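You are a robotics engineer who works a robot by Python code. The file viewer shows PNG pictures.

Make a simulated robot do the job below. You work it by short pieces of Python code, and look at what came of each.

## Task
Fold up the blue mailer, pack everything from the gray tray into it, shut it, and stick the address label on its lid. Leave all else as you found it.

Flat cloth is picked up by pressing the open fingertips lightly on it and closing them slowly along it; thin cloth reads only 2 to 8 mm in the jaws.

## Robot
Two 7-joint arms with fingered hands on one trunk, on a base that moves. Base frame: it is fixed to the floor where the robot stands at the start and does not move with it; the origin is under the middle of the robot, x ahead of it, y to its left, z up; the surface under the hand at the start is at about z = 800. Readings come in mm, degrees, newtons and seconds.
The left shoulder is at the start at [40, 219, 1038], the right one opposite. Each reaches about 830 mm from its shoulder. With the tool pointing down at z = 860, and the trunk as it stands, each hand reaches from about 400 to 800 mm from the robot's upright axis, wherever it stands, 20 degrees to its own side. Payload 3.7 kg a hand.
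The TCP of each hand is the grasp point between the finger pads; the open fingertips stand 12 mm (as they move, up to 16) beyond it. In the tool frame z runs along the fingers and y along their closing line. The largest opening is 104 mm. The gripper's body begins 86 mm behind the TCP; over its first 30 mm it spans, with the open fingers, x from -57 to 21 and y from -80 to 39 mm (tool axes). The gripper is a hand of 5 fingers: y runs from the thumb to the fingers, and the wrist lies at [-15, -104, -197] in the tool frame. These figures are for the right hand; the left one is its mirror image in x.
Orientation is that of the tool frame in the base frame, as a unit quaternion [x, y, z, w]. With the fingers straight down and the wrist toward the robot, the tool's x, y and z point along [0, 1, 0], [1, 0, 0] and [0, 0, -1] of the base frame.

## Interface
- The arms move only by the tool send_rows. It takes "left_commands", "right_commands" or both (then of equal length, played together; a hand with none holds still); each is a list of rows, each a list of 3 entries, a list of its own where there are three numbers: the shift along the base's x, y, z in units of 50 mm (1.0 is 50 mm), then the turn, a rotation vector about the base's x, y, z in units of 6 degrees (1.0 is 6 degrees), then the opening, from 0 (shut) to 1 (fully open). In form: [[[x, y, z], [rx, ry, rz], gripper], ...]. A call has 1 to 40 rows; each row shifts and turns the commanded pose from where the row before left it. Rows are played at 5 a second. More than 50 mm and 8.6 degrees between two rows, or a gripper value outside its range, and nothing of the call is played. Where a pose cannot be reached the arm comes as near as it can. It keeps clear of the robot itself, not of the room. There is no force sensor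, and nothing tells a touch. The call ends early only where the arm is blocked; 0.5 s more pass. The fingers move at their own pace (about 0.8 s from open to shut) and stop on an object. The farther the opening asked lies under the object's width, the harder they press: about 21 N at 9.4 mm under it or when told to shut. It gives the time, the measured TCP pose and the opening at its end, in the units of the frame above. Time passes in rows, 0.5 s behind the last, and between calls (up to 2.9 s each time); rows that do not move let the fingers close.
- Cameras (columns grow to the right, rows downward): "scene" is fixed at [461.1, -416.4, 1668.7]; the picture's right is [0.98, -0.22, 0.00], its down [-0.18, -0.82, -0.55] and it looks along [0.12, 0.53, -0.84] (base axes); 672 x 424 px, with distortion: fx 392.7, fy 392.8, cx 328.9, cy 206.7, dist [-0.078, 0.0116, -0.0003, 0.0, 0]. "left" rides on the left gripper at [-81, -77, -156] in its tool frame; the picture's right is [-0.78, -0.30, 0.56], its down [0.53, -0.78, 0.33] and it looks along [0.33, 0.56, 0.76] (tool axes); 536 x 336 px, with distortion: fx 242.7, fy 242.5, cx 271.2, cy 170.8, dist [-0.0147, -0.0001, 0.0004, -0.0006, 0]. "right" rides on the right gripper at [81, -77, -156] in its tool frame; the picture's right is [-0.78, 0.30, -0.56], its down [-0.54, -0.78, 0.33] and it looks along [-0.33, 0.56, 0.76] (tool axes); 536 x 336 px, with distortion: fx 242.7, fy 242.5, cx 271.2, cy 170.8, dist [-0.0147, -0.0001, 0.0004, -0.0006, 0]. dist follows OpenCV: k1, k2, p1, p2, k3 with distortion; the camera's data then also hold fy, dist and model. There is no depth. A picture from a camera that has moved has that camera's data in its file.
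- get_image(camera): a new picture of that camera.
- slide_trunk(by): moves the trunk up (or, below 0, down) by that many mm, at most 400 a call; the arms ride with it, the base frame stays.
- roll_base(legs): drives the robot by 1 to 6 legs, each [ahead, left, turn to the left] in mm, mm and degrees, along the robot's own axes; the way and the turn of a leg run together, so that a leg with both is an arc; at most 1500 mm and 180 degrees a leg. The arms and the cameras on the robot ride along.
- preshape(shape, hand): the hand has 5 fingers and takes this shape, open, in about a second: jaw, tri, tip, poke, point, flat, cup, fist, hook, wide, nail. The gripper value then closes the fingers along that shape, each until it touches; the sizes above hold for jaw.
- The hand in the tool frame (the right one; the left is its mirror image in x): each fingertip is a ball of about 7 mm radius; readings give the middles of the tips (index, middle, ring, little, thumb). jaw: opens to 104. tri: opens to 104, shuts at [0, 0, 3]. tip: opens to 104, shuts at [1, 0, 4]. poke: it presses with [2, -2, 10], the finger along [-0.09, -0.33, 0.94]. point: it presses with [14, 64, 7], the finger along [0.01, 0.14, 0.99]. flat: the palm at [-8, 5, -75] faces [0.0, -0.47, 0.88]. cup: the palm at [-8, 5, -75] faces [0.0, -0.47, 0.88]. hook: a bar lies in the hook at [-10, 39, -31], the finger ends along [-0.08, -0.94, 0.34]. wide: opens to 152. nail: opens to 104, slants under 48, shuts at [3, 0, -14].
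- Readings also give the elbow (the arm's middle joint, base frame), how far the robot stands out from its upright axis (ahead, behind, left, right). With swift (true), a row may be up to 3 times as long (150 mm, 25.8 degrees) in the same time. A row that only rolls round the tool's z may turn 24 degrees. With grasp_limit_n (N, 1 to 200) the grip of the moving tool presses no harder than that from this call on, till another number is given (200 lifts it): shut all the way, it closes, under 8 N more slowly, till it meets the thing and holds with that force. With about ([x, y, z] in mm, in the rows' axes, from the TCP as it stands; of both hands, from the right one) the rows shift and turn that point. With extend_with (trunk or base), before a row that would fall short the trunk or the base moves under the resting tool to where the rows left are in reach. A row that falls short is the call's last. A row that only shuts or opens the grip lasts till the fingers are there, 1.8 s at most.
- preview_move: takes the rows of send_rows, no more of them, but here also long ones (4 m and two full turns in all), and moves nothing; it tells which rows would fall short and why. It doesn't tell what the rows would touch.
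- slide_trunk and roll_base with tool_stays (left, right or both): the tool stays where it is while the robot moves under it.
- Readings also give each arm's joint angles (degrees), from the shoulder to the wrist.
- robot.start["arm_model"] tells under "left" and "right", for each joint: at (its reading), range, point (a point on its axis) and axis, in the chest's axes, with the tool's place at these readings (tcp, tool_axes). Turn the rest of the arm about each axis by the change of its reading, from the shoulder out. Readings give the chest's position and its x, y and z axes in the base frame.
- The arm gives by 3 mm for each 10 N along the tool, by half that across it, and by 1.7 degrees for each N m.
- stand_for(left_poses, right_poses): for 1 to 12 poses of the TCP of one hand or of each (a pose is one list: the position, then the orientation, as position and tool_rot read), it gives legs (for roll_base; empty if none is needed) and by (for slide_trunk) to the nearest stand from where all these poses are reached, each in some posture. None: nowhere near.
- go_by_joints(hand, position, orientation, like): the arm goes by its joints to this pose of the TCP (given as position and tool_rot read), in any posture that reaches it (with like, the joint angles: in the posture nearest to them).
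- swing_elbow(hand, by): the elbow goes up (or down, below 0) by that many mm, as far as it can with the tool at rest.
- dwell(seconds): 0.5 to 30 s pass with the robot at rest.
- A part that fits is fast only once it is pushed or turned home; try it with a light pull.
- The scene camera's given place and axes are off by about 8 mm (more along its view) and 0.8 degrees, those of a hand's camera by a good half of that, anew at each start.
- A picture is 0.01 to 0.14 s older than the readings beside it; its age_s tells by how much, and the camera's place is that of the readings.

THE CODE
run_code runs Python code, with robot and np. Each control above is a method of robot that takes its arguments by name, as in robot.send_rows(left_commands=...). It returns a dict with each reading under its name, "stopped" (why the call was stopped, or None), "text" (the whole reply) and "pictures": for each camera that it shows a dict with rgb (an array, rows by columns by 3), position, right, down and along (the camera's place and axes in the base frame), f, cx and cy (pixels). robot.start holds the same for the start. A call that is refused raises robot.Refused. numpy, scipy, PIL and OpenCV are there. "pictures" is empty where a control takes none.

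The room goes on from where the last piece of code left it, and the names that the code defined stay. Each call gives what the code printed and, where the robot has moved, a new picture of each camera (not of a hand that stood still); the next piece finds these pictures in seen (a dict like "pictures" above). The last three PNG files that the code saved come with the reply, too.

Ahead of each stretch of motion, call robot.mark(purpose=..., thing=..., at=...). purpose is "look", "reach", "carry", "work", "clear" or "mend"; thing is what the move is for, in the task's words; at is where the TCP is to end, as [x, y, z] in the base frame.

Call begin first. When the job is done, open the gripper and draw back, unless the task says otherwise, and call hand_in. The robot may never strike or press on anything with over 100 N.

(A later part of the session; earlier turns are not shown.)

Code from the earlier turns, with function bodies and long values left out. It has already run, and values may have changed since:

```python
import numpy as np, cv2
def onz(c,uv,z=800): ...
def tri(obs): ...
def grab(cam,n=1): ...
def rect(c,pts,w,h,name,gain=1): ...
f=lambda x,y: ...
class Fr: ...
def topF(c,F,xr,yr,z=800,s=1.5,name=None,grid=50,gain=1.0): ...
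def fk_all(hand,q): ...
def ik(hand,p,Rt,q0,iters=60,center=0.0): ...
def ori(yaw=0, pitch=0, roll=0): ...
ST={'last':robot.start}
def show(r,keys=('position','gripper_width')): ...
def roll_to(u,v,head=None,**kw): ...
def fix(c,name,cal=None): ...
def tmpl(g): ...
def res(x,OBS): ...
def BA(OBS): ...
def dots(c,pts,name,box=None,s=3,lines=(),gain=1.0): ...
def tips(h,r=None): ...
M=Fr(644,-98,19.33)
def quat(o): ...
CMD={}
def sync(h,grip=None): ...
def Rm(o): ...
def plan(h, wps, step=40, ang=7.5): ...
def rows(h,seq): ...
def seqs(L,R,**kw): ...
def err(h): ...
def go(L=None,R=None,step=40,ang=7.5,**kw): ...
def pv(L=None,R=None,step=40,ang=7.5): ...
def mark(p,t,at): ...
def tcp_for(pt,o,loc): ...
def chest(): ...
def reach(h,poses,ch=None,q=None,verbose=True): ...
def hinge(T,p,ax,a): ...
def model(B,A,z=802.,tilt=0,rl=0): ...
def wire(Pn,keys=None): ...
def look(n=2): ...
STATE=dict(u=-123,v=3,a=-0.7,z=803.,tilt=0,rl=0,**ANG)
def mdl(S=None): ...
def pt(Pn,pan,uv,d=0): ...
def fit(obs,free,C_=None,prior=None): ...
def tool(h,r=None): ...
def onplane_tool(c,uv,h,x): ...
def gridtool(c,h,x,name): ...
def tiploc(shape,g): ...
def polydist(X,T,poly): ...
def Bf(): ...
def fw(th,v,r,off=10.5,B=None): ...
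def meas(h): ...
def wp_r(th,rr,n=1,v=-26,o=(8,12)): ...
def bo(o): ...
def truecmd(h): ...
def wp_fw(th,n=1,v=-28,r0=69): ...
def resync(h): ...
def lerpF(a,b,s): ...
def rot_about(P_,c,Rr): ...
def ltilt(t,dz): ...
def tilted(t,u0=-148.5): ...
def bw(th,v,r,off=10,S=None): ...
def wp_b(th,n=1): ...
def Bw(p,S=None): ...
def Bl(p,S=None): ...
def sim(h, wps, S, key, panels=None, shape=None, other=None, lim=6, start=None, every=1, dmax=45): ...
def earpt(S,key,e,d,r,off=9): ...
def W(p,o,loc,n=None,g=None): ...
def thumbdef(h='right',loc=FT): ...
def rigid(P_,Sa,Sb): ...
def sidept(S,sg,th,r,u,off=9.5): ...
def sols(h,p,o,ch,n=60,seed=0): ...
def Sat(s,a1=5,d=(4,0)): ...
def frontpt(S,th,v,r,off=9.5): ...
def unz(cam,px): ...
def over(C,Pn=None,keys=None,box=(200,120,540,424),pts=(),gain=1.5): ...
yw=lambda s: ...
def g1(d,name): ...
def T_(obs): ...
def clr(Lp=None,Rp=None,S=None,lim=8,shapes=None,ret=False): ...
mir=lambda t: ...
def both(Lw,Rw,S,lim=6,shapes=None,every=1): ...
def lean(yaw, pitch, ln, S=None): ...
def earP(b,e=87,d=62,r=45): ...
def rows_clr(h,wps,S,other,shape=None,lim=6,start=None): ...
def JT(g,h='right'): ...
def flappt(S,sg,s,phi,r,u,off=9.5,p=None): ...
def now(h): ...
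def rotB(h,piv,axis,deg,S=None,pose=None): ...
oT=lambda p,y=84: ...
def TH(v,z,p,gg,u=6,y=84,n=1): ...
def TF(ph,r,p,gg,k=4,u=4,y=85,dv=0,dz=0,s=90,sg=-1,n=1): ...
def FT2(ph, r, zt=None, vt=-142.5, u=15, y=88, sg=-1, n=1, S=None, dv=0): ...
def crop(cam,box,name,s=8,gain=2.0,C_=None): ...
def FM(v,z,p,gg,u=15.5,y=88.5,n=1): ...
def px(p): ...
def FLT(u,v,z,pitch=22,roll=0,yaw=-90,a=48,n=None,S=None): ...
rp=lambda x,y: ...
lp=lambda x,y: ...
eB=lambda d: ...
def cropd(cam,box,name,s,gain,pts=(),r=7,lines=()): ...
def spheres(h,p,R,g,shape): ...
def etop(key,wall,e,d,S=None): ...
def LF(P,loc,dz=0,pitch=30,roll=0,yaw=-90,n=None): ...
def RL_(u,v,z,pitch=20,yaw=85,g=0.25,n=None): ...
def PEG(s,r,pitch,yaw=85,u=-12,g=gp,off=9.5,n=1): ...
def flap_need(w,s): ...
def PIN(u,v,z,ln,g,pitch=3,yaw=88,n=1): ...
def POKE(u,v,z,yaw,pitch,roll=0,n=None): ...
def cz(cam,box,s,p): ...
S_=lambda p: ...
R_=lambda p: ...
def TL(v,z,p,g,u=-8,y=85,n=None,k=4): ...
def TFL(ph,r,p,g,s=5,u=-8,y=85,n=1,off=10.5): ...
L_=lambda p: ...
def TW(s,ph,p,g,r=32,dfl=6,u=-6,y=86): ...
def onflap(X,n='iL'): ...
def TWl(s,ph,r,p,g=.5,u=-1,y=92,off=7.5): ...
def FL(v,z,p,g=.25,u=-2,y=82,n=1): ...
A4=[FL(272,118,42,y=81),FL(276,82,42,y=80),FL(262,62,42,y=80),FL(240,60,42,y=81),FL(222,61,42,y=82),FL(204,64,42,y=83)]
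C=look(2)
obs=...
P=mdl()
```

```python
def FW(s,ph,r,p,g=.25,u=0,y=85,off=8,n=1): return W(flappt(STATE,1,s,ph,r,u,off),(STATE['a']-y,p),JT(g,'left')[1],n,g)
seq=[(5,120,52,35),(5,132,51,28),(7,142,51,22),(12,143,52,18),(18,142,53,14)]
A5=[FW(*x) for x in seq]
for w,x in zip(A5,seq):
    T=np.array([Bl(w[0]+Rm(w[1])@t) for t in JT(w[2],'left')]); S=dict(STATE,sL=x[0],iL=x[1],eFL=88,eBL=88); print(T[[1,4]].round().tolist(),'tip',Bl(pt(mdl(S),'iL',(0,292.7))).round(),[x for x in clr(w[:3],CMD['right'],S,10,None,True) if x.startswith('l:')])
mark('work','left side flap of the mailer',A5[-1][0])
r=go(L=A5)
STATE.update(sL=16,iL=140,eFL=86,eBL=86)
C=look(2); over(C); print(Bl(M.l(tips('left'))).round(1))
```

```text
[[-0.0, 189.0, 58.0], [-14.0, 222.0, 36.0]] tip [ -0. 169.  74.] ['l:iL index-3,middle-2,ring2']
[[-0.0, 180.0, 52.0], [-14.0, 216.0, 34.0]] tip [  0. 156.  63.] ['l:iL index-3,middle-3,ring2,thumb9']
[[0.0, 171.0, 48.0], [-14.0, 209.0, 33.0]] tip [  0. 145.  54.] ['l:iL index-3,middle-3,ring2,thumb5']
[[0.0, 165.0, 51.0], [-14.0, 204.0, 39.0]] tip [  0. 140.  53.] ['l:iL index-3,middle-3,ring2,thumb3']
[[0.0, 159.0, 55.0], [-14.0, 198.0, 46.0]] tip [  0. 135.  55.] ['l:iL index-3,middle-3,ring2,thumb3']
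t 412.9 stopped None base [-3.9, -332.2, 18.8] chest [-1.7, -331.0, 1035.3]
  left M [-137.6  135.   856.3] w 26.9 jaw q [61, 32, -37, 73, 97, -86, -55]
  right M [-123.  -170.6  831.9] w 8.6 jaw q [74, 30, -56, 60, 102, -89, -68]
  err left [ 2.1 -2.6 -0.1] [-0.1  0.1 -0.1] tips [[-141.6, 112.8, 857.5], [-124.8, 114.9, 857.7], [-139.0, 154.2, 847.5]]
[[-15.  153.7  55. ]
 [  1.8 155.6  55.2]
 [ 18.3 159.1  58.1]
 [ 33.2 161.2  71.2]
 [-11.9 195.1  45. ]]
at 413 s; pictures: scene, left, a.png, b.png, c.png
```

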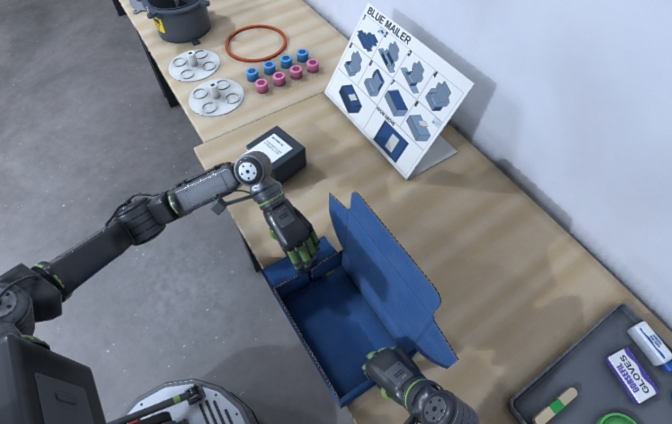

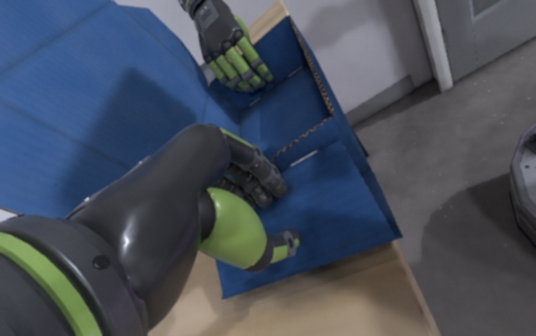

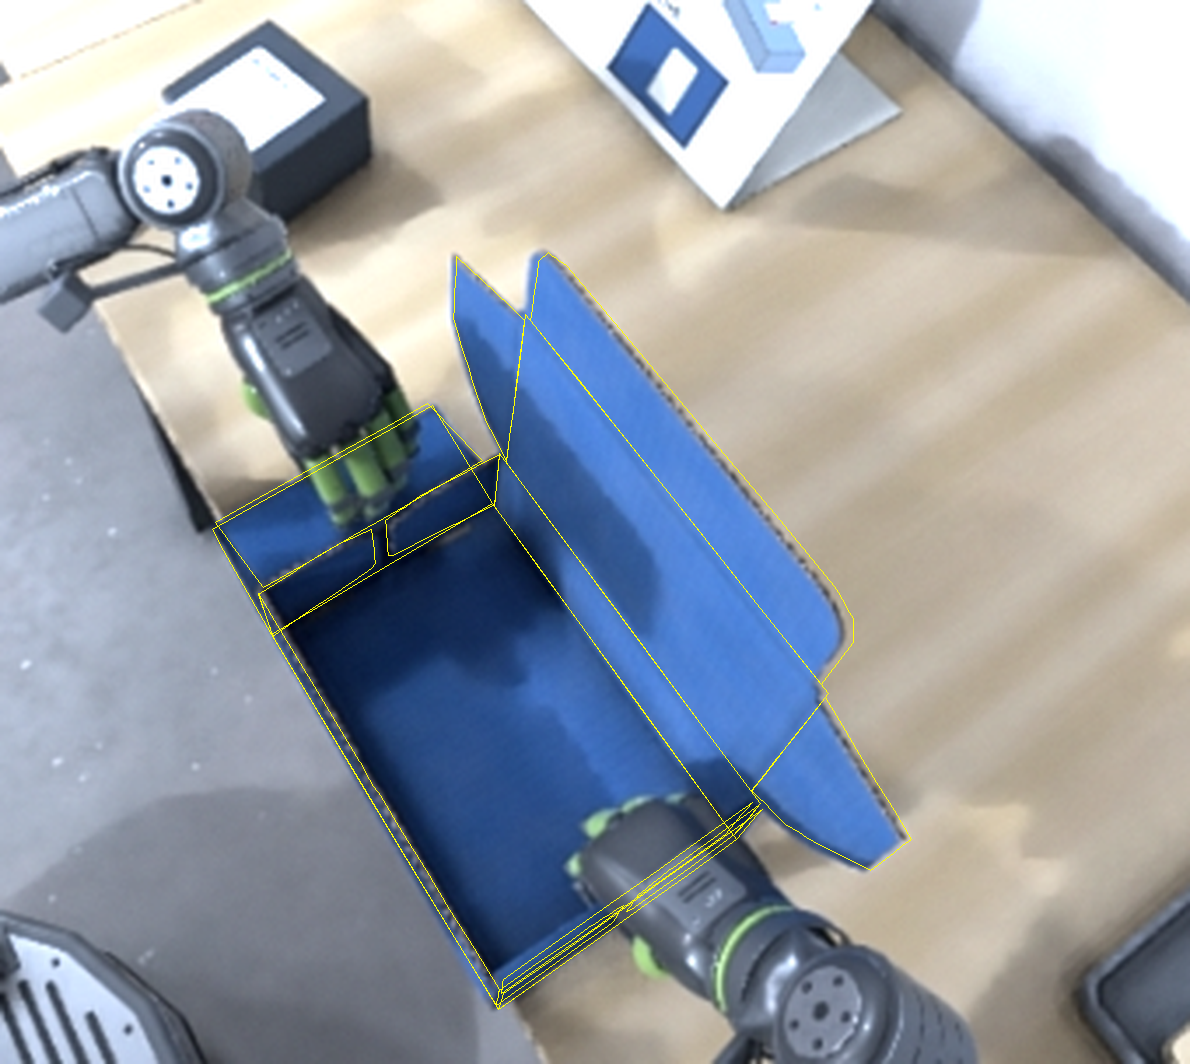

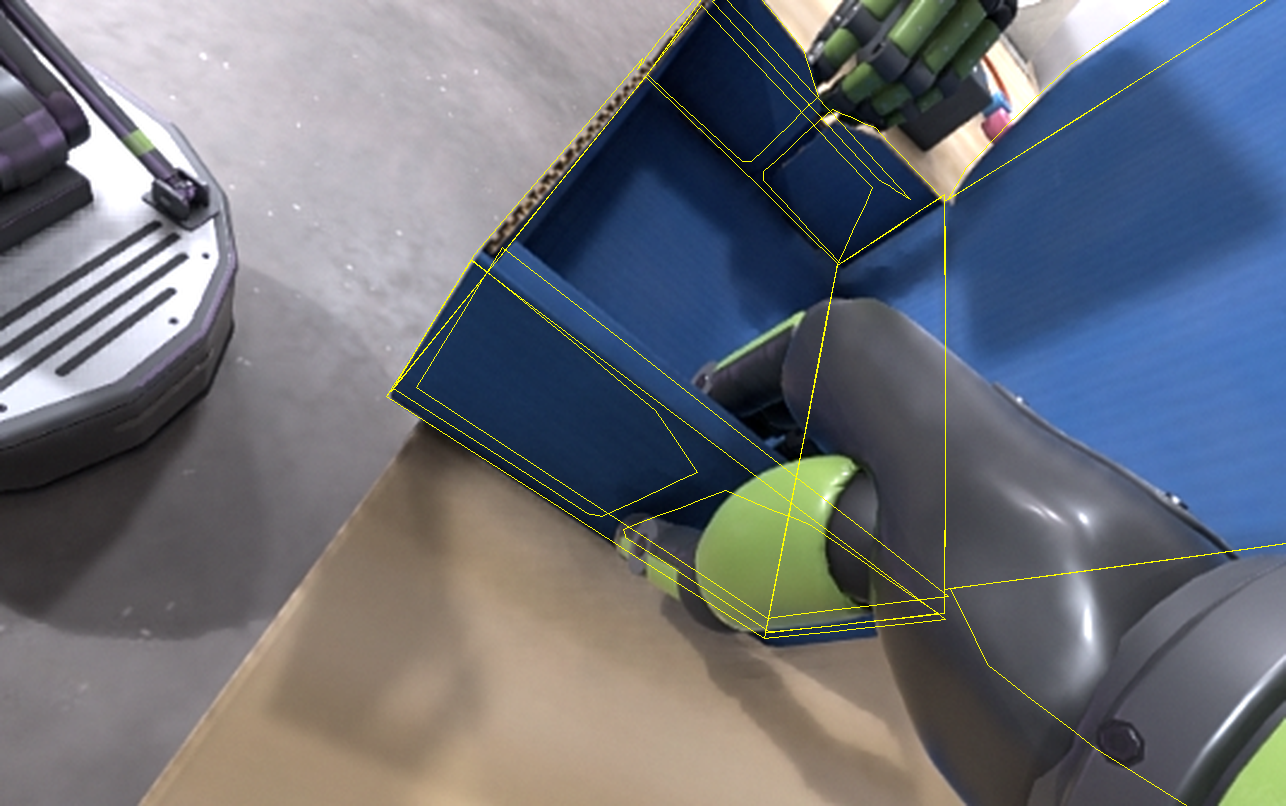

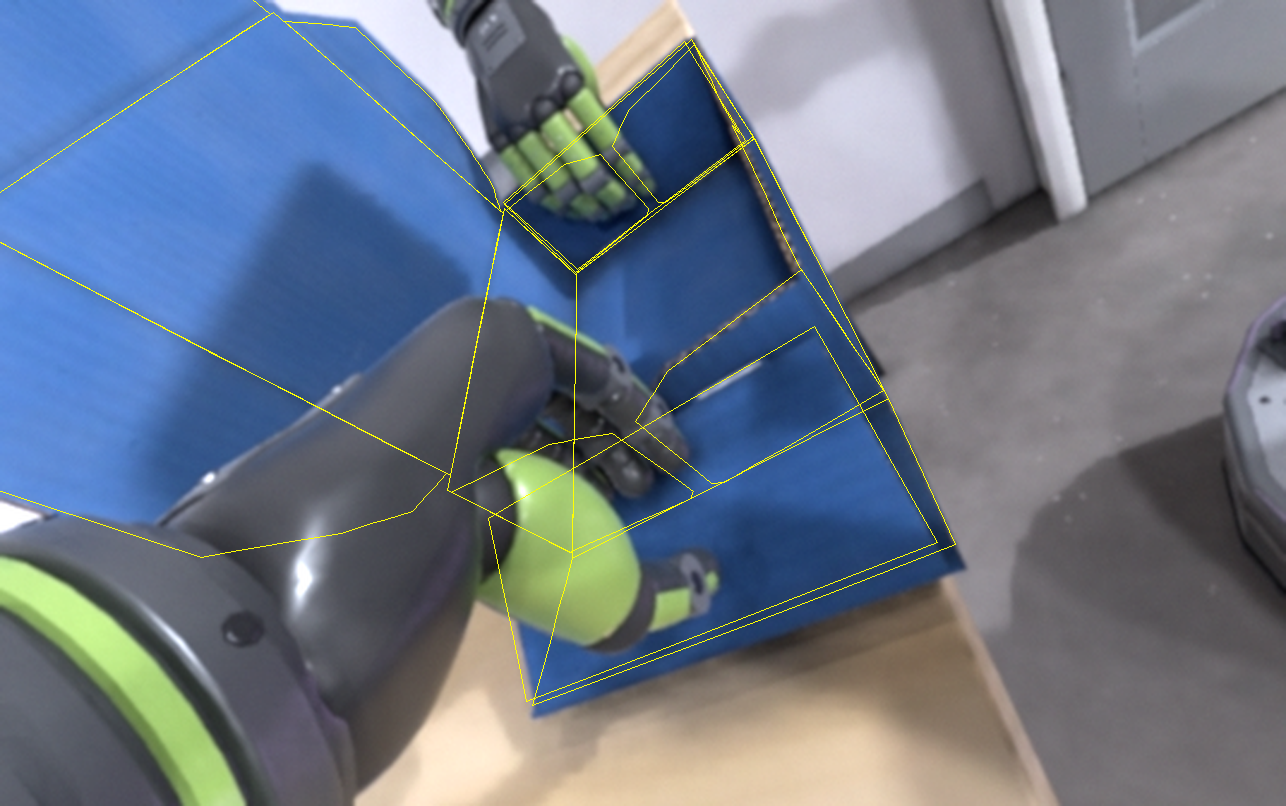

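```python
crop('left',(200,100,420,310),'a.png',5,2.0)
obs=[('left','sL',(-85.5,210),(966,568)),('left','sL',(85.5,210),(533,716)),('left','f',(-163,-129),(692,38)),('left','f',(-163,129),(797,277)),('left','iL',(-80,292.7),(815,335)),('left','eFL',(-157,186),(670,368)),
('scene','sL',(85.5,210),(433,405)),('scene','sL',(-85.5,210),(214,525)),('scene','dL',(300,189.6),(455,256)),('scene','lid',(330,121),(524,316)),('scene','dR',(300,-189.6),(905,834)),('scene','lid',(330,-121),(819,690)),('scene','f',(-85.5,-129),(496,1008)),('scene','b',(163,129),(495,455)),
('scene','eBL',(146,210),(388,520)),('scene','f',(-163,129),(259,592)),
('right','b',(163,129),(945,198)),('right','f',(-85.5,-129),(391,393)),('right','eFL',(-146,210),(818,100)),('right','eBL',(146,210),(833,112))]
fit(obs,['u','v','a','sL','iL','eFL','eBL','b','f','lid','dL','dR'])
P=mdl()
for n,k in [('wall top',pt(P,'sL',(0,210))),('flap tip',pt(P,'iL',(0,292.7)))]: print(n,Bl(k).round(1))
for t in M.l(tips('left')): print(onflap(t))
print(np.array(ST['last']['left_fingertips']).round(1).tolist())
crop('left',(220,40,330,130),'b.png',10,2.4)
```

```text
{'u': -124.6, 'v': -39.0, 'a': 0.5, 'sL': 11.8, 'iL': 135.0, 'eFL': 90.0, 'eBL': 88.6, 'b': 88.7, 'f': 89.9, 'lid': 0.2, 'dL': -2.2, 'dR': -1.4} res [2.4 3.1 1.8 3.2 0.8 2.1 0.6 1.1 0.4 1.2 1.2 1.4 1.8 1.8 0.5 0.9 1.4 3.4
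 0.3 0.6]
wall top [  0.  208.3  14.6]
flap tip [  0.  145.8  62.7]
[-15.6  66.9  -3. ]
[ 1.2 65.3 -1.8]
[17.7 63.9  2.5]
[32.6 69.2 14.7]
[-12.6  26.7  11.3]
[[-6.2, 21.4, 4.1], [10.7, 21.0, 3.8], [27.5, 19.7, 0.5], [42.5, 22.1, -12.4], [0.5, -20.8, 3.8]]
at 413 s; pictures: a.png, b.png
```

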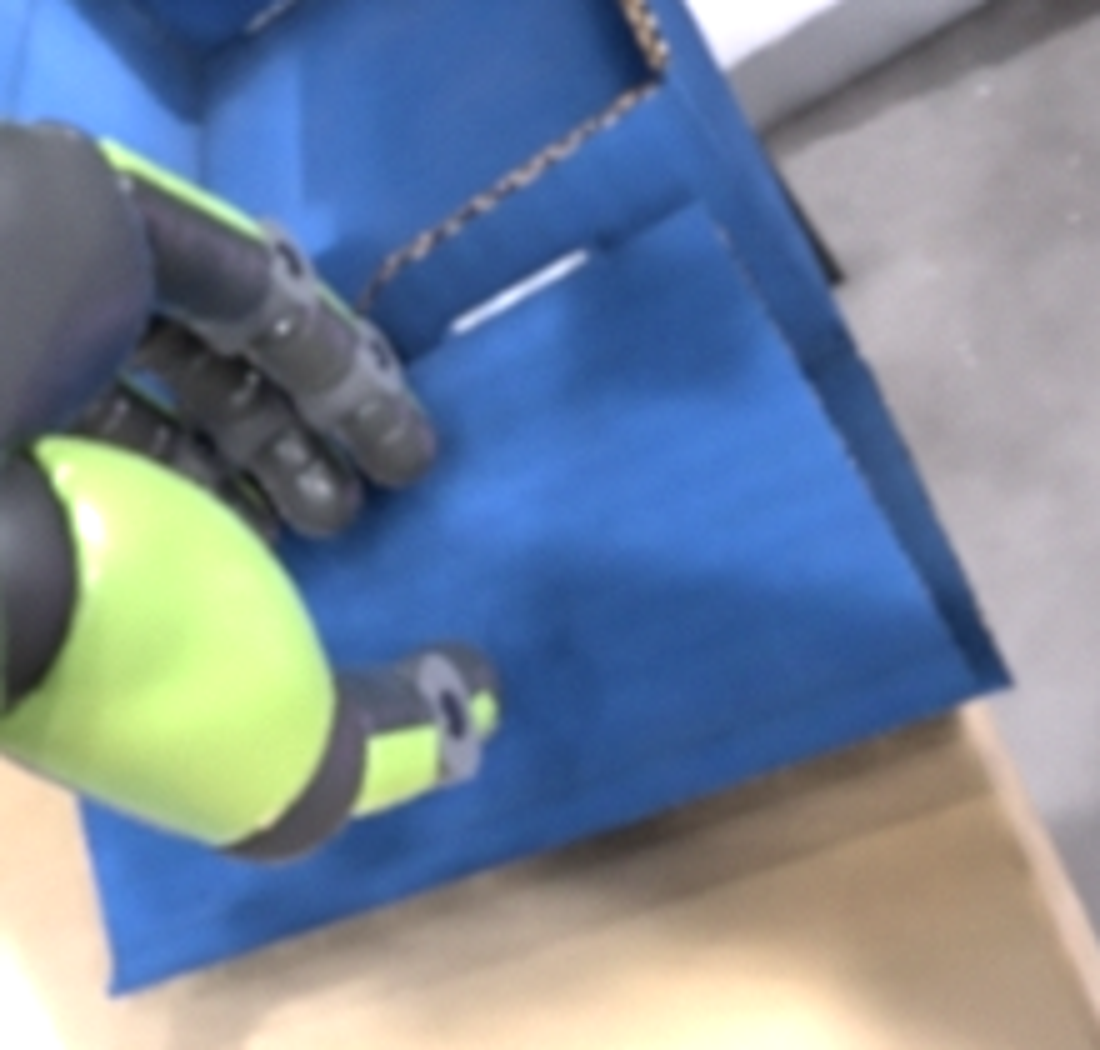

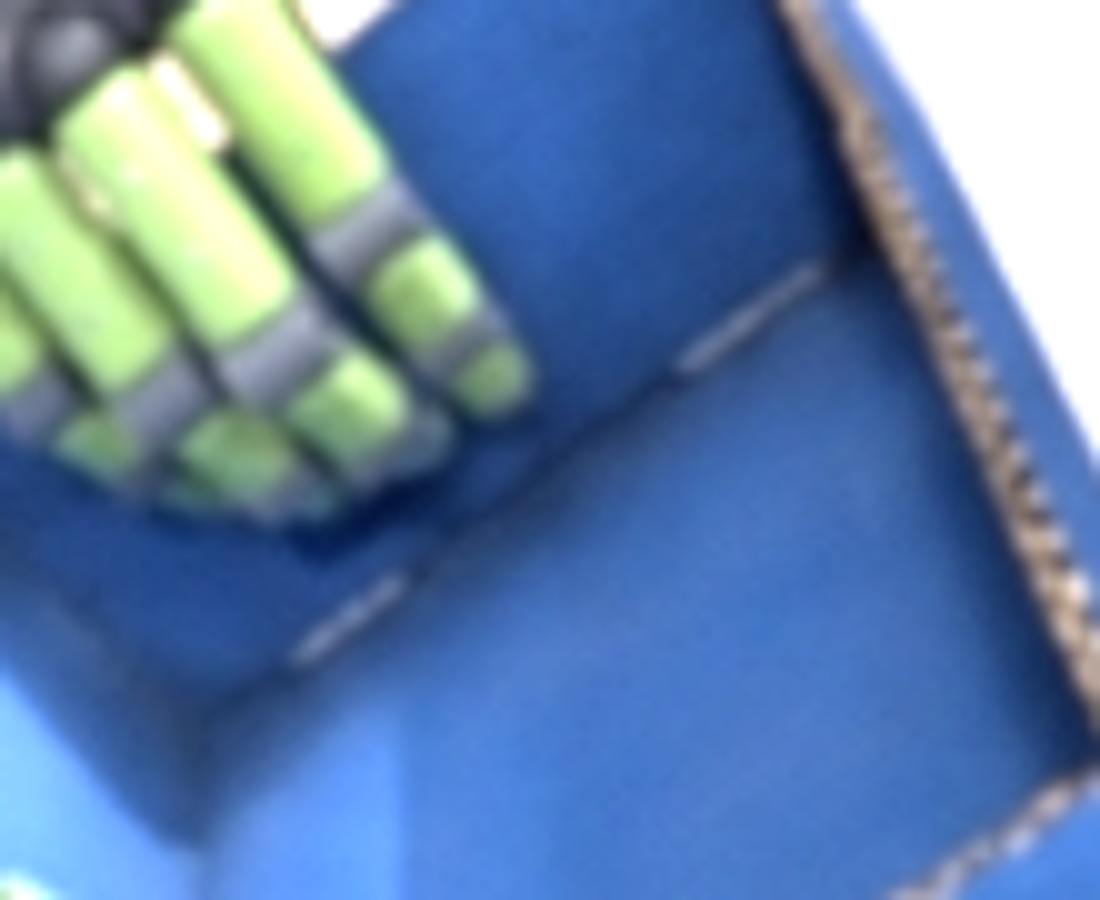

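```python
STATE.update(sL=11.3,iL=146)
for t in M.l(tips('left')): print(onflap(t))
def two_(F,T,y=85,u=0,n=1):
    # middle fingertip at F=(v,z), thumb at T=(v,z) in the blank's frame
    d=np.array(F,float)-T; g=float(np.clip((np.linalg.norm(d)*np.sin(np.radians(y))**0-15)/104,0,1)); t=JT(g,'left'); e=t[1]-t[4]
    p=np.degrees(np.arctan2(d[1],-d[0]))+np.degrees(np.arctan2(e[2],e[1]))
    return W(Bw([u,F[0],F[1]]),(STATE['a']-y,p),t[1],n,g)
def two(s,ph,rho,r,y=85,u=0,of=9,ot=9.5,n=1):
    return two_(Bl(flappt(STATE,1,s,ph,rho,0,of))[1:],Bl(sidept(STATE,1,s,r,0,ot))[1:],y,u,n)
A6=[two_((158,55),(210,39)),two_((159,54),(224,26)),two_((159,54),(223,10)),two_((158,54),(212,7.5))]
seq=[(17,143,63,79),(22,136,62,76),(27,127,60,74),(34,116,55,74)]
A7=[two(*x,y=84) for x in seq]
for w,x in zip(A6+A7,[(11,146)]*4+seq):
    T=np.array([Bl(w[0]+Rm(w[1])@t) for t in JT(w[2],'left')]); S=dict(STATE,sL=x[0],iL=x[1],eFL=88,eBL=88); print(T[[1,4]].round().tolist(),np.round(w[1]),round(w[2],2),'tip',Bl(pt(mdl(S),'iL',(0,292.7))).round(),[x for x in clr(w[:3],CMD['right'],S,8,None,True) if x.startswith('l:')])
```

```text
[-15.6  66.2   9.9]
[ 1.2 64.4 10.9]
[17.7 62.2 14.9]
[32.6 65.3 27.8]
[-12.6  24.1  16.7]
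[[0.0, 158.0, 55.0], [-15.0, 209.0, 39.0]] [-84.  19.] 0.38 tip [ -0. 139.  50.] ['l:iL index2,middle2,ring6,thumb7']
[[-0.0, 159.0, 54.0], [-17.0, 223.0, 26.0]] [-84.  25.] 0.54 tip [ -0. 139.  50.] ['l:iL index1,middle1,ring6,thumb5']
[[-0.0, 159.0, 54.0], [-17.0, 222.0, 10.0]] [-84.  36.] 0.6 tip [ -0. 139.  50.] ['l:table 5 thumb', 'l:sL thumb5', 'l:iL index1,middle1,ring6', 'l:DISP 30 wrist']
[[-0.0, 158.0, 54.0], [-16.0, 211.0, 7.0]] [-84.  42.] 0.54 tip [ -0. 139.  50.] ['l:table 2 thumb', 'l:sL thumb-4', 'l:iL index1,middle1,ring5,thumb4', 'l:DISP 12 wrist']
[[-0.0, 151.0, 58.0], [-17.0, 208.0, 13.0]] [-83.  39.] 0.57 tip [ -0. 135.  54.] ['l:table 8 thumb', 'l:eFL index7', 'l:sL thumb-1', 'l:iL index-2,middle-2,ring3,thumb5', 'l:DISP 28 wrist']
[[-0.0, 150.0, 66.0], [-17.0, 204.0, 18.0]] [-83.  42.] 0.56 tip [ -0. 134.  63.] ['l:eFL index7', 'l:sL thumb-2', 'l:iL index-2,middle-2,ring3,thumb6', 'l:DISP 24 wrist']
[[0.0, 151.0, 75.0], [-16.0, 200.0, 24.0]] [-83.  47.] 0.55 tip [ -0. 133.  74.] ['l:sL thumb-2', 'l:iL index-2,middle-2,ring3,thumb7', 'l:DISP 16 wrist']
[[-0.0, 153.0, 84.0], [-16.0, 197.0, 32.0]] [-83.  51.] 0.52 tip [  0. 130.  87.] ['l:sL thumb-2', 'l:iL index-2,middle-2,ring3,thumb8', 'l:DISP 12 wrist']
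at 413 s; pictures: none, as the robot has not moved
```

```python
A6=[two_((158,55),(210,40)),two_((159,54),(225,28),y=84),two_((159,54),(224,11),y=83),two_((158,54),(213,8),y=82)]
A7=[two(*x,y=82) for x in seq]
mark('work','left side wall of the mailer',A7[-1][0])
r=go(L=A6+A7)
STATE.update(sL=34,iL=116,eFL=88,eBL=88)
C=look(2); over(C); print(Bl(M.l(tips('left'))).round(1)); print(np.array(ST['last']['left_fingertips']).round(1).tolist(),JT(CMD['left'][2],'left')[[1,4]])
```

```text
t 415.2 stopped None base [-3.9, -332.2, 18.8] chest [-3.0, -331.2, 1036.1]
  left M [-139.2  137.9  863.5] w 44.1 jaw q [43, 31, -18, 69, 120, -78, -74]
  right M [-123.  -171.1  831.9] w 8.5 jaw q [73, 30, -56, 59, 102, -89, -68]
  err left [1.3 1.  0.5] [ 0. -0.  0.] tips [[-141.7, 115.0, 884.3], [-124.6, 117.7, 884.7], [-141.4, 153.2, 839.9]]
[[-15.7 154.2  81.8]
 [  1.4 156.7  82.2]
 [ 15.4 164.   82.1]
 [ 30.2 174.6  91.7]
 [-15.  192.4  37.4]]
[[-5.9, 30.2, 4.0], [11.4, 30.5, 3.6], [26.3, 27.0, -0.4], [42.4, 29.1, -13.0], [0.1, -28.0, 3.1]] [[ 11.          33.9332977    4.        ]
 [ -0.         -34.9332977    2.48205197]]
at 415 s; pictures: scene, left, a.png, b.png, c.png
```

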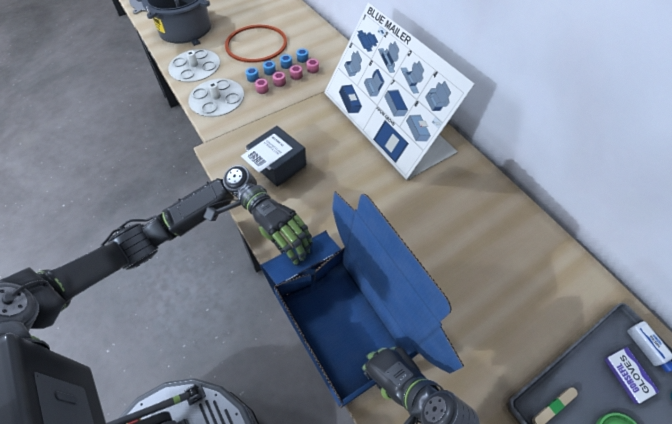

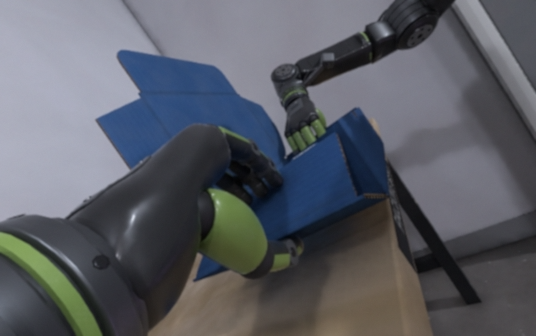

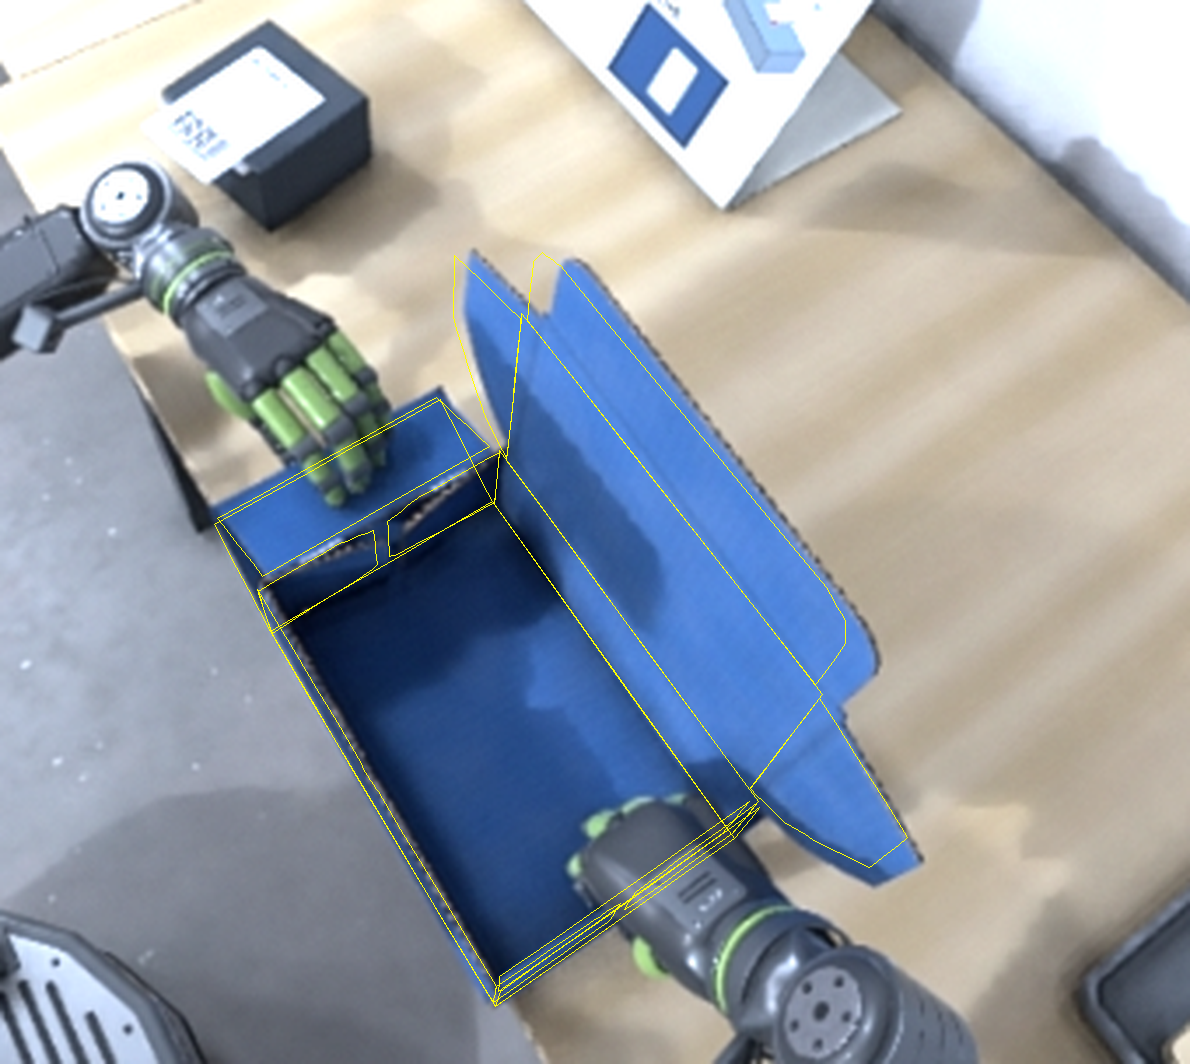

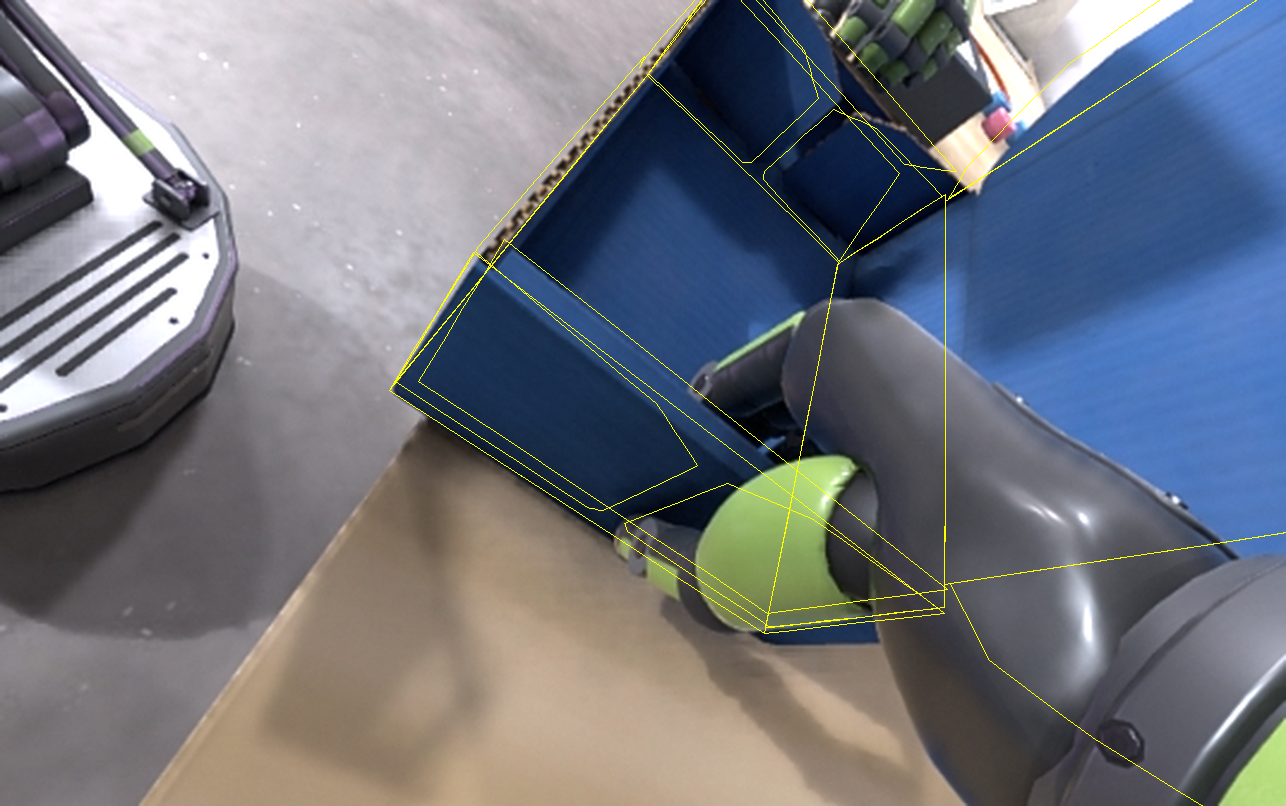

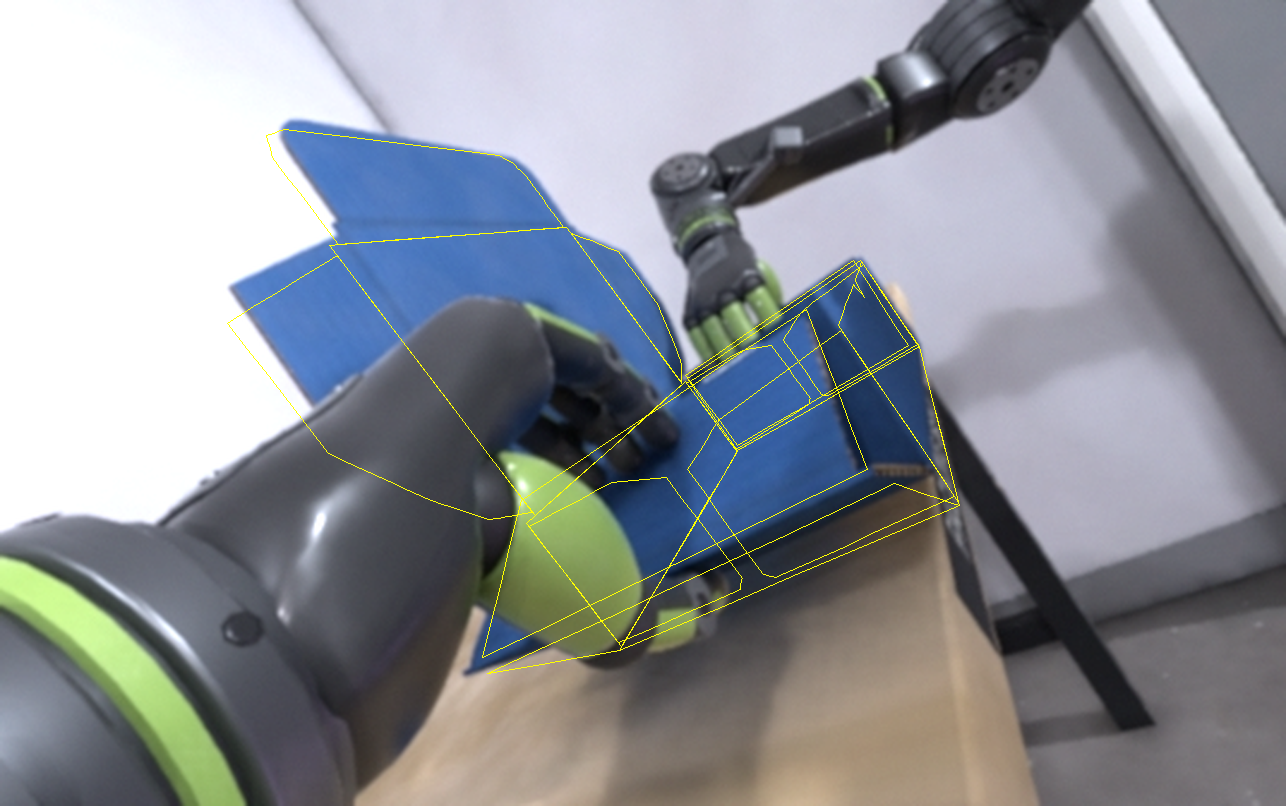

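```python
crop('left',(270,95,410,225),'a.png',8,2.2)
crop('scene',(250,220,360,310),'b.png',10,2.0)
crop('right',(270,0,420,110),'c.png',8,2.6)
```

```text
at 415 s; pictures: a.png, b.png, c.png
```

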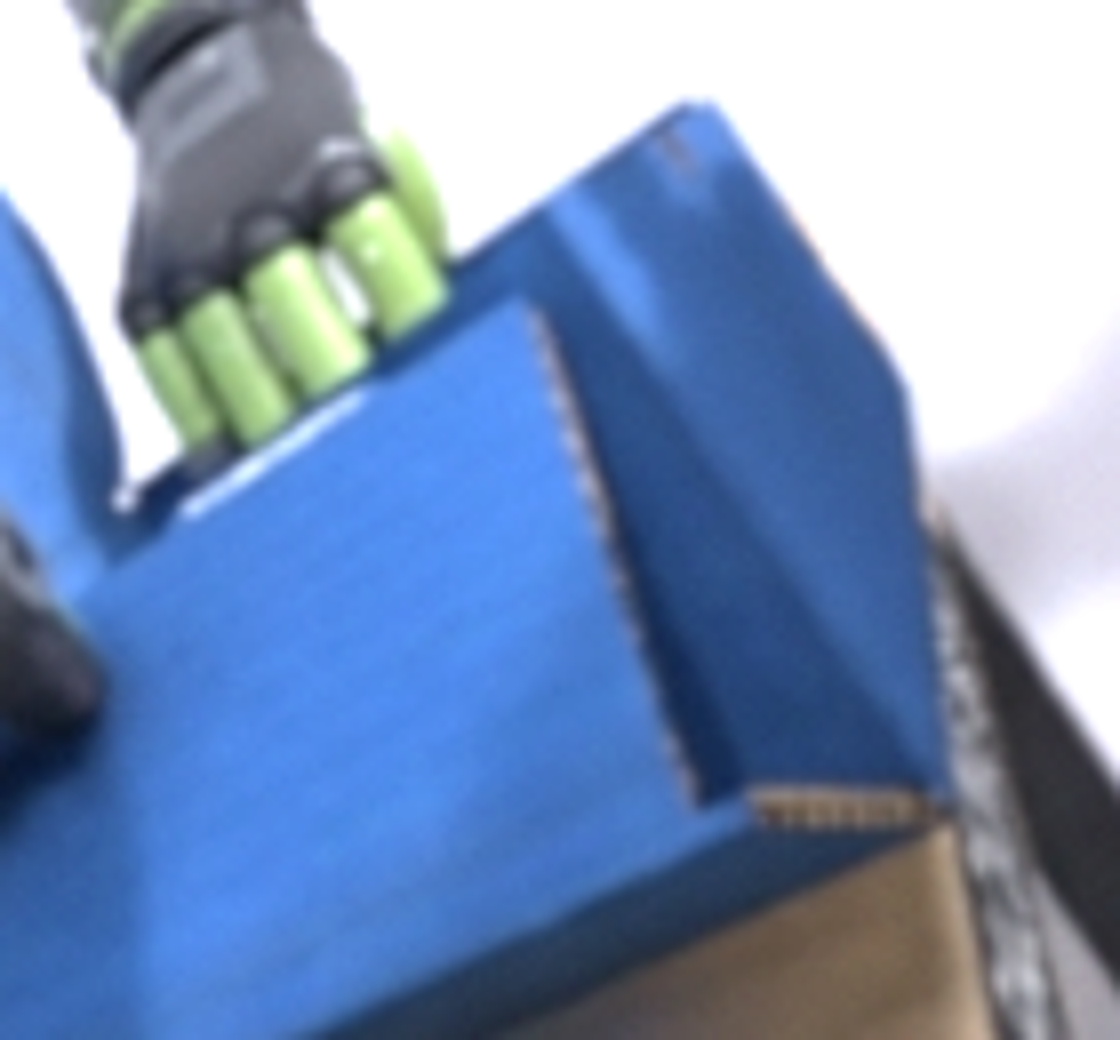

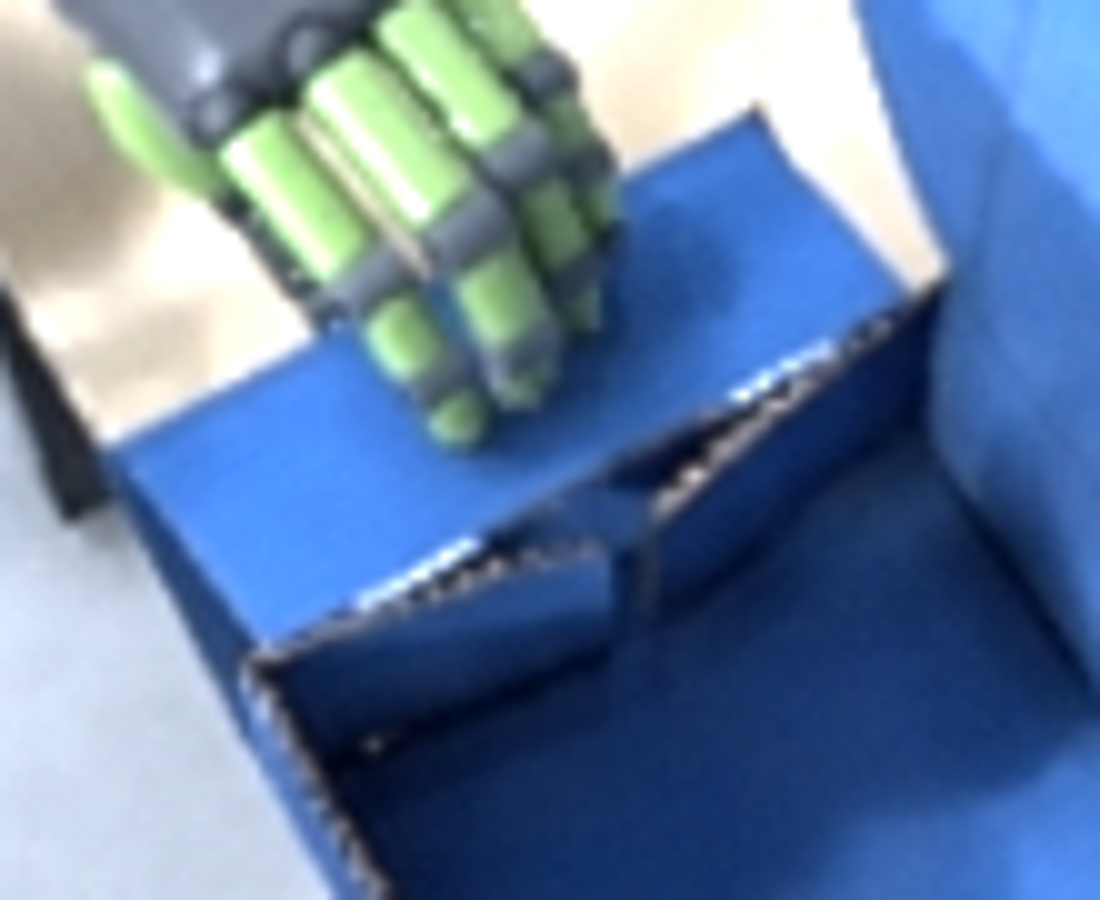

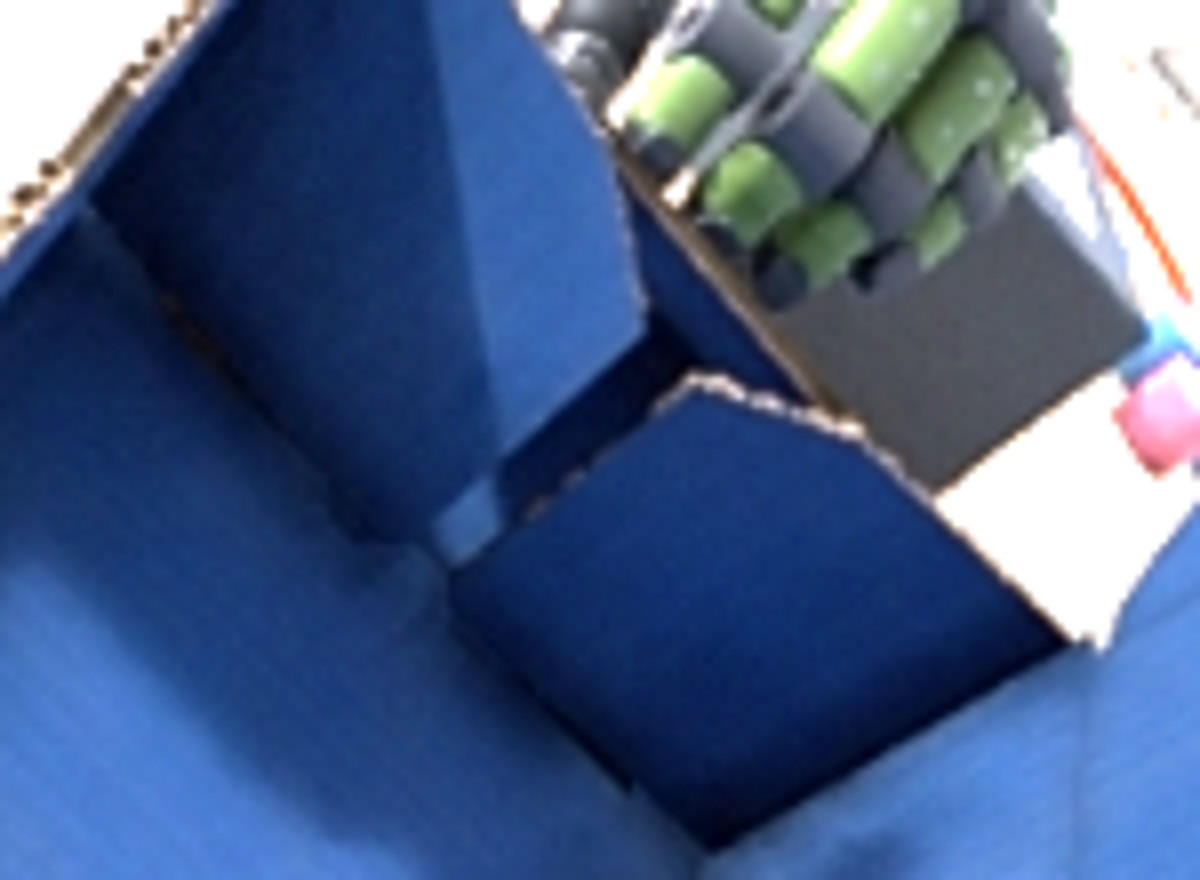

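```python
La=lambda p:cz('left',(270,95),8,p); Sb=lambda p:cz('scene',(250,220),10,p); Rc=lambda p:cz('right',(270,0),8,p)
obs=[('left','iL',(-80,292.7),La((535,300))),('left','sL',(-85.5,210),La((755,800))),('left','base',(-85.5,131.5),La((945,805))),('left','f',(-163,129),La((545,205))),('left','f',(-163,-129),La((700,103))),('left','f',(-85.5,-129),La((900,370))),
('left','sL',(85.5,210),(466,674)),('left','dL',(300,189.6),(231,287)),('left','lid',(330,121),(333,224)),
('scene','sL',(85.5,210),Sb((757,108))),('scene','sL',(-85.5,210),Sb((108,455))),('scene','f',(-163,129),Sb((255,665))),('scene','b',(163,129),Sb((945,275))),('scene','eFL',(-146,210),Sb((607,547))),('scene','eBL',(146,210),Sb((652,510))),
('scene','dL',(300,189.6),(473,250)),('scene','lid',(330,121),(545,314)),('scene','dR',(300,-189.6),(922,860)),('scene','lid',(330,-121),(846,712)),('scene','f',(-85.5,-129),(496,1006)),
('right','b',(163,129),Rc((1080,640))),('right','f',(-85.5,-129),(392,388)),('right','eFL',(-146,210),Rc((645,320))),('right','eBL',(146,210),Rc((695,380))),('right','base',(85.5,131.5),Rc((712,850)))]
STATE.update(rl=3,z=808,sL=28,iL=125,eFL=98,eBL=100)
fit(obs,['u','v','a','z','rl','sL','iL','eFL','eBL','b','f','lid','dL','dR'])
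P=mdl()
def inB(X): return (np.linalg.inv(mdl()['Tbase'])@[*X,1])[:3].round(1)
for n,k in [('hinge',pt(P,'base',(0,131.5))),('wall top',pt(P,'sL',(0,210))),('flap tip',pt(P,'iL',(0,292.7))),('ear top',pt(P,'eFL',(-161,129)))]: print(n,Bl(k).round(1),inB(k))
for t in M.l(tips('left')): print(onflap(t))
q=np.linalg.inv(P['TsL'])@[*M.l(tips('left'))[4],1]; print('thumb on wall',q[0].round(1),(q[1]-131.5).round(1),-q[2].round(1))
```

```text
{'u': -123.5, 'v': -41.5, 'a': 0.3, 'z': 809.9, 'rl': 2.6, 'sL': 24.0, 'iL': 131.4, 'eFL': 96.2, 'eBL': 97.2, 'b': 87.7, 'f': 90.4, 'lid': 1.0, 'dL': -1.9, 'dR': 1.6} res [0.1 1.2 0.3 1.  0.1 2.1 4.  0.7 0.2 0.8 1.8 1.1 1.1 0.3 1.2 0.3 0.5 1.
 1.  0.4 2.4 0.9 2.6 3.2 2.1]
hinge [ -0.  131.4  13.5] [ -0.  131.5  -0. ]
wall top [  0.  201.5  48.7] [ -0.  203.2  32. ]
flap tip [ -0.  130.5  83.7] [  0.  133.9  70.1]
ear top [-85.  125.4  88.8] [-85.  129.   75.5]
[-17.3  51.3   8. ]
[-0.2 49.   9.4]
[13.8 42.1 12. ]
[28.5 35.9 24.9]
[-16.7  -0.7 -18.9]
thumb on wall -16.7 67.5 7.1
at 415 s; pictures: none, as the robot has not moved
```

```python
S1=dict(STATE); STATE.update(z=801,rl=0,v=-39.7,b=88.5)
thl=np.array(ST['last']['left_fingertips'][4]); fml=np.array(ST['last']['left_fingertips'][1]); g0=CMD['left'][2]
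def PGL(s,r,p,y=85,u=-16,off=8,loc=None,g=None,n=1): return W(sidept(STATE,1,s,r,u,off),(STATE['a']-y,p),thl if loc is None else loc,n,g0 if g is None else g)
seq=[(30,72,57,80),(31,75,62,77),(38,75,59,77),(48,75,52,79),(59,74,43,81)]
A8=[PGL(*x) for x in seq]
print('now thumb',Bl(M.l(tips('left'))[4]).round(1))
for w,x in zip(A8,seq):
    R_w=Rm(w[1]); F=w[0]+R_w@fml; T=w[0]+R_w@thl
    for ph in range(70,180):
        q=np.linalg.inv(mdl(dict(STATE,sL=x[0],iL=ph))['TiL'])@[*F,1]
        if -q[2]>=9.5: break
    S=dict(STATE,sL=x[0],iL=ph,eFL=90,eBL=90); print(Bl(F).round(),Bl(T).round(),'phi',ph,'rho',round(q[1]-216.5),'tip',Bl(pt(mdl(S),'iL',(0,292.7))).round(),[x for x in clr(w[:3],CMD['right'],S,8,None,True) if x.startswith('l:') and 'iL' not in x], (w[0]+R_w@[15,-104,-197]).round())
o=reach('left',[(w[0],w[1]) for w in A8[:2]])
```

```text
now thumb [-16.7 193.   37.4]
[  1. 168.  76.] [-16. 198.  28.] phi 117 rho 44 tip [  0. 136.  86.] ['l:sL thumb4', 'l:DISP 13 wrist'] [-164.  367.  875.]
[  1. 175.  82.] [-16. 200.  30.] phi 106 rho 42 tip [  0. 144.  97.] ['l:sL thumb4', 'l:DISP 23 wrist'] [-175.  370.  860.]
[  2. 168.  88.] [-16. 196.  38.] phi 101 rho 42 tip [  0. 136. 103.] ['l:sL thumb4', 'l:DISP 24 wrist'] [-175.  364.  879.]
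[  2. 154.  95.] [-16. 188.  49.] phi 98 rho 42 tip [  0. 120. 106.] ['l:sL thumb4'] [-166.  351.  915.]
[  2. 136.  97.] [-16. 176.  58.] phi 98 rho 41 tip [  0. 100. 102.] ['l:sL thumb4'] [-157.  329.  955.]
left [-138, 146, 855] (-79.6591075218214, 57) [39, 25, -9, 66, 118, -82, -77] ok 0 0 elb [-452, 344, 824] wr [-164, 367, 875]
left [-138, 150, 859] (-76.6591075218214, 62) [35, 22, -1, 68, 116, -82, -77] ok 0 0 elb [-461, 329, 808] wr [-175, 371, 859]
at 415 s; pictures: none, as the robot has not moved
```

```python
seq=[(30,72,56,81),(32,75,59,79),(39,75,58,78),(48,75,52,79),(59,74,43,81)]
A8=[PGL(*x) for x in seq]
mark('work','left side wall of the mailer',A8[-1][0])
r=go(L=A8)
STATE.update(sL=59,iL=100,eFL=90,eBL=90)
C=look(2); over(C); print(Bl(M.l(tips('left'))).round(1)); print(np.array(ST['last']['left_fingertips']).round(1).tolist())
```

```text
t 416.8 stopped None base [-3.9, -332.2, 18.8] chest [-2.9, -331.4, 1036.1]
  left M [-135.8  118.1  880.2] w 46.3 jaw q [47, 32, -23, 75, 114, -75, -64]
  right M [-122.9 -170.6  832. ] w 8.5 jaw q [74, 30, -56, 60, 102, -89, -68]
  err left [ 1.9 -0.4 -1.5] [0.  0.3 0.1] tips [[-137.5, 91.1, 898.6], [-120.4, 95.5, 898.3], [-139.0, 139.3, 856.1]]
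[[-13.2 130.9  96.1]
 [  3.9 135.2  95.8]
 [ 18.7 143.5  94.7]
 [ 32.4 152.7 104.1]
 [-14.5 179.1  53.6]]
[[-6.2, 31.8, 4.5], [11.4, 30.5, 3.6], [27.3, 25.5, 0.4], [42.3, 26.9, -11.3], [0.4, -32.1, 3.0]]
at 417 s; pictures: scene, left, a.png, b.png, c.png
```

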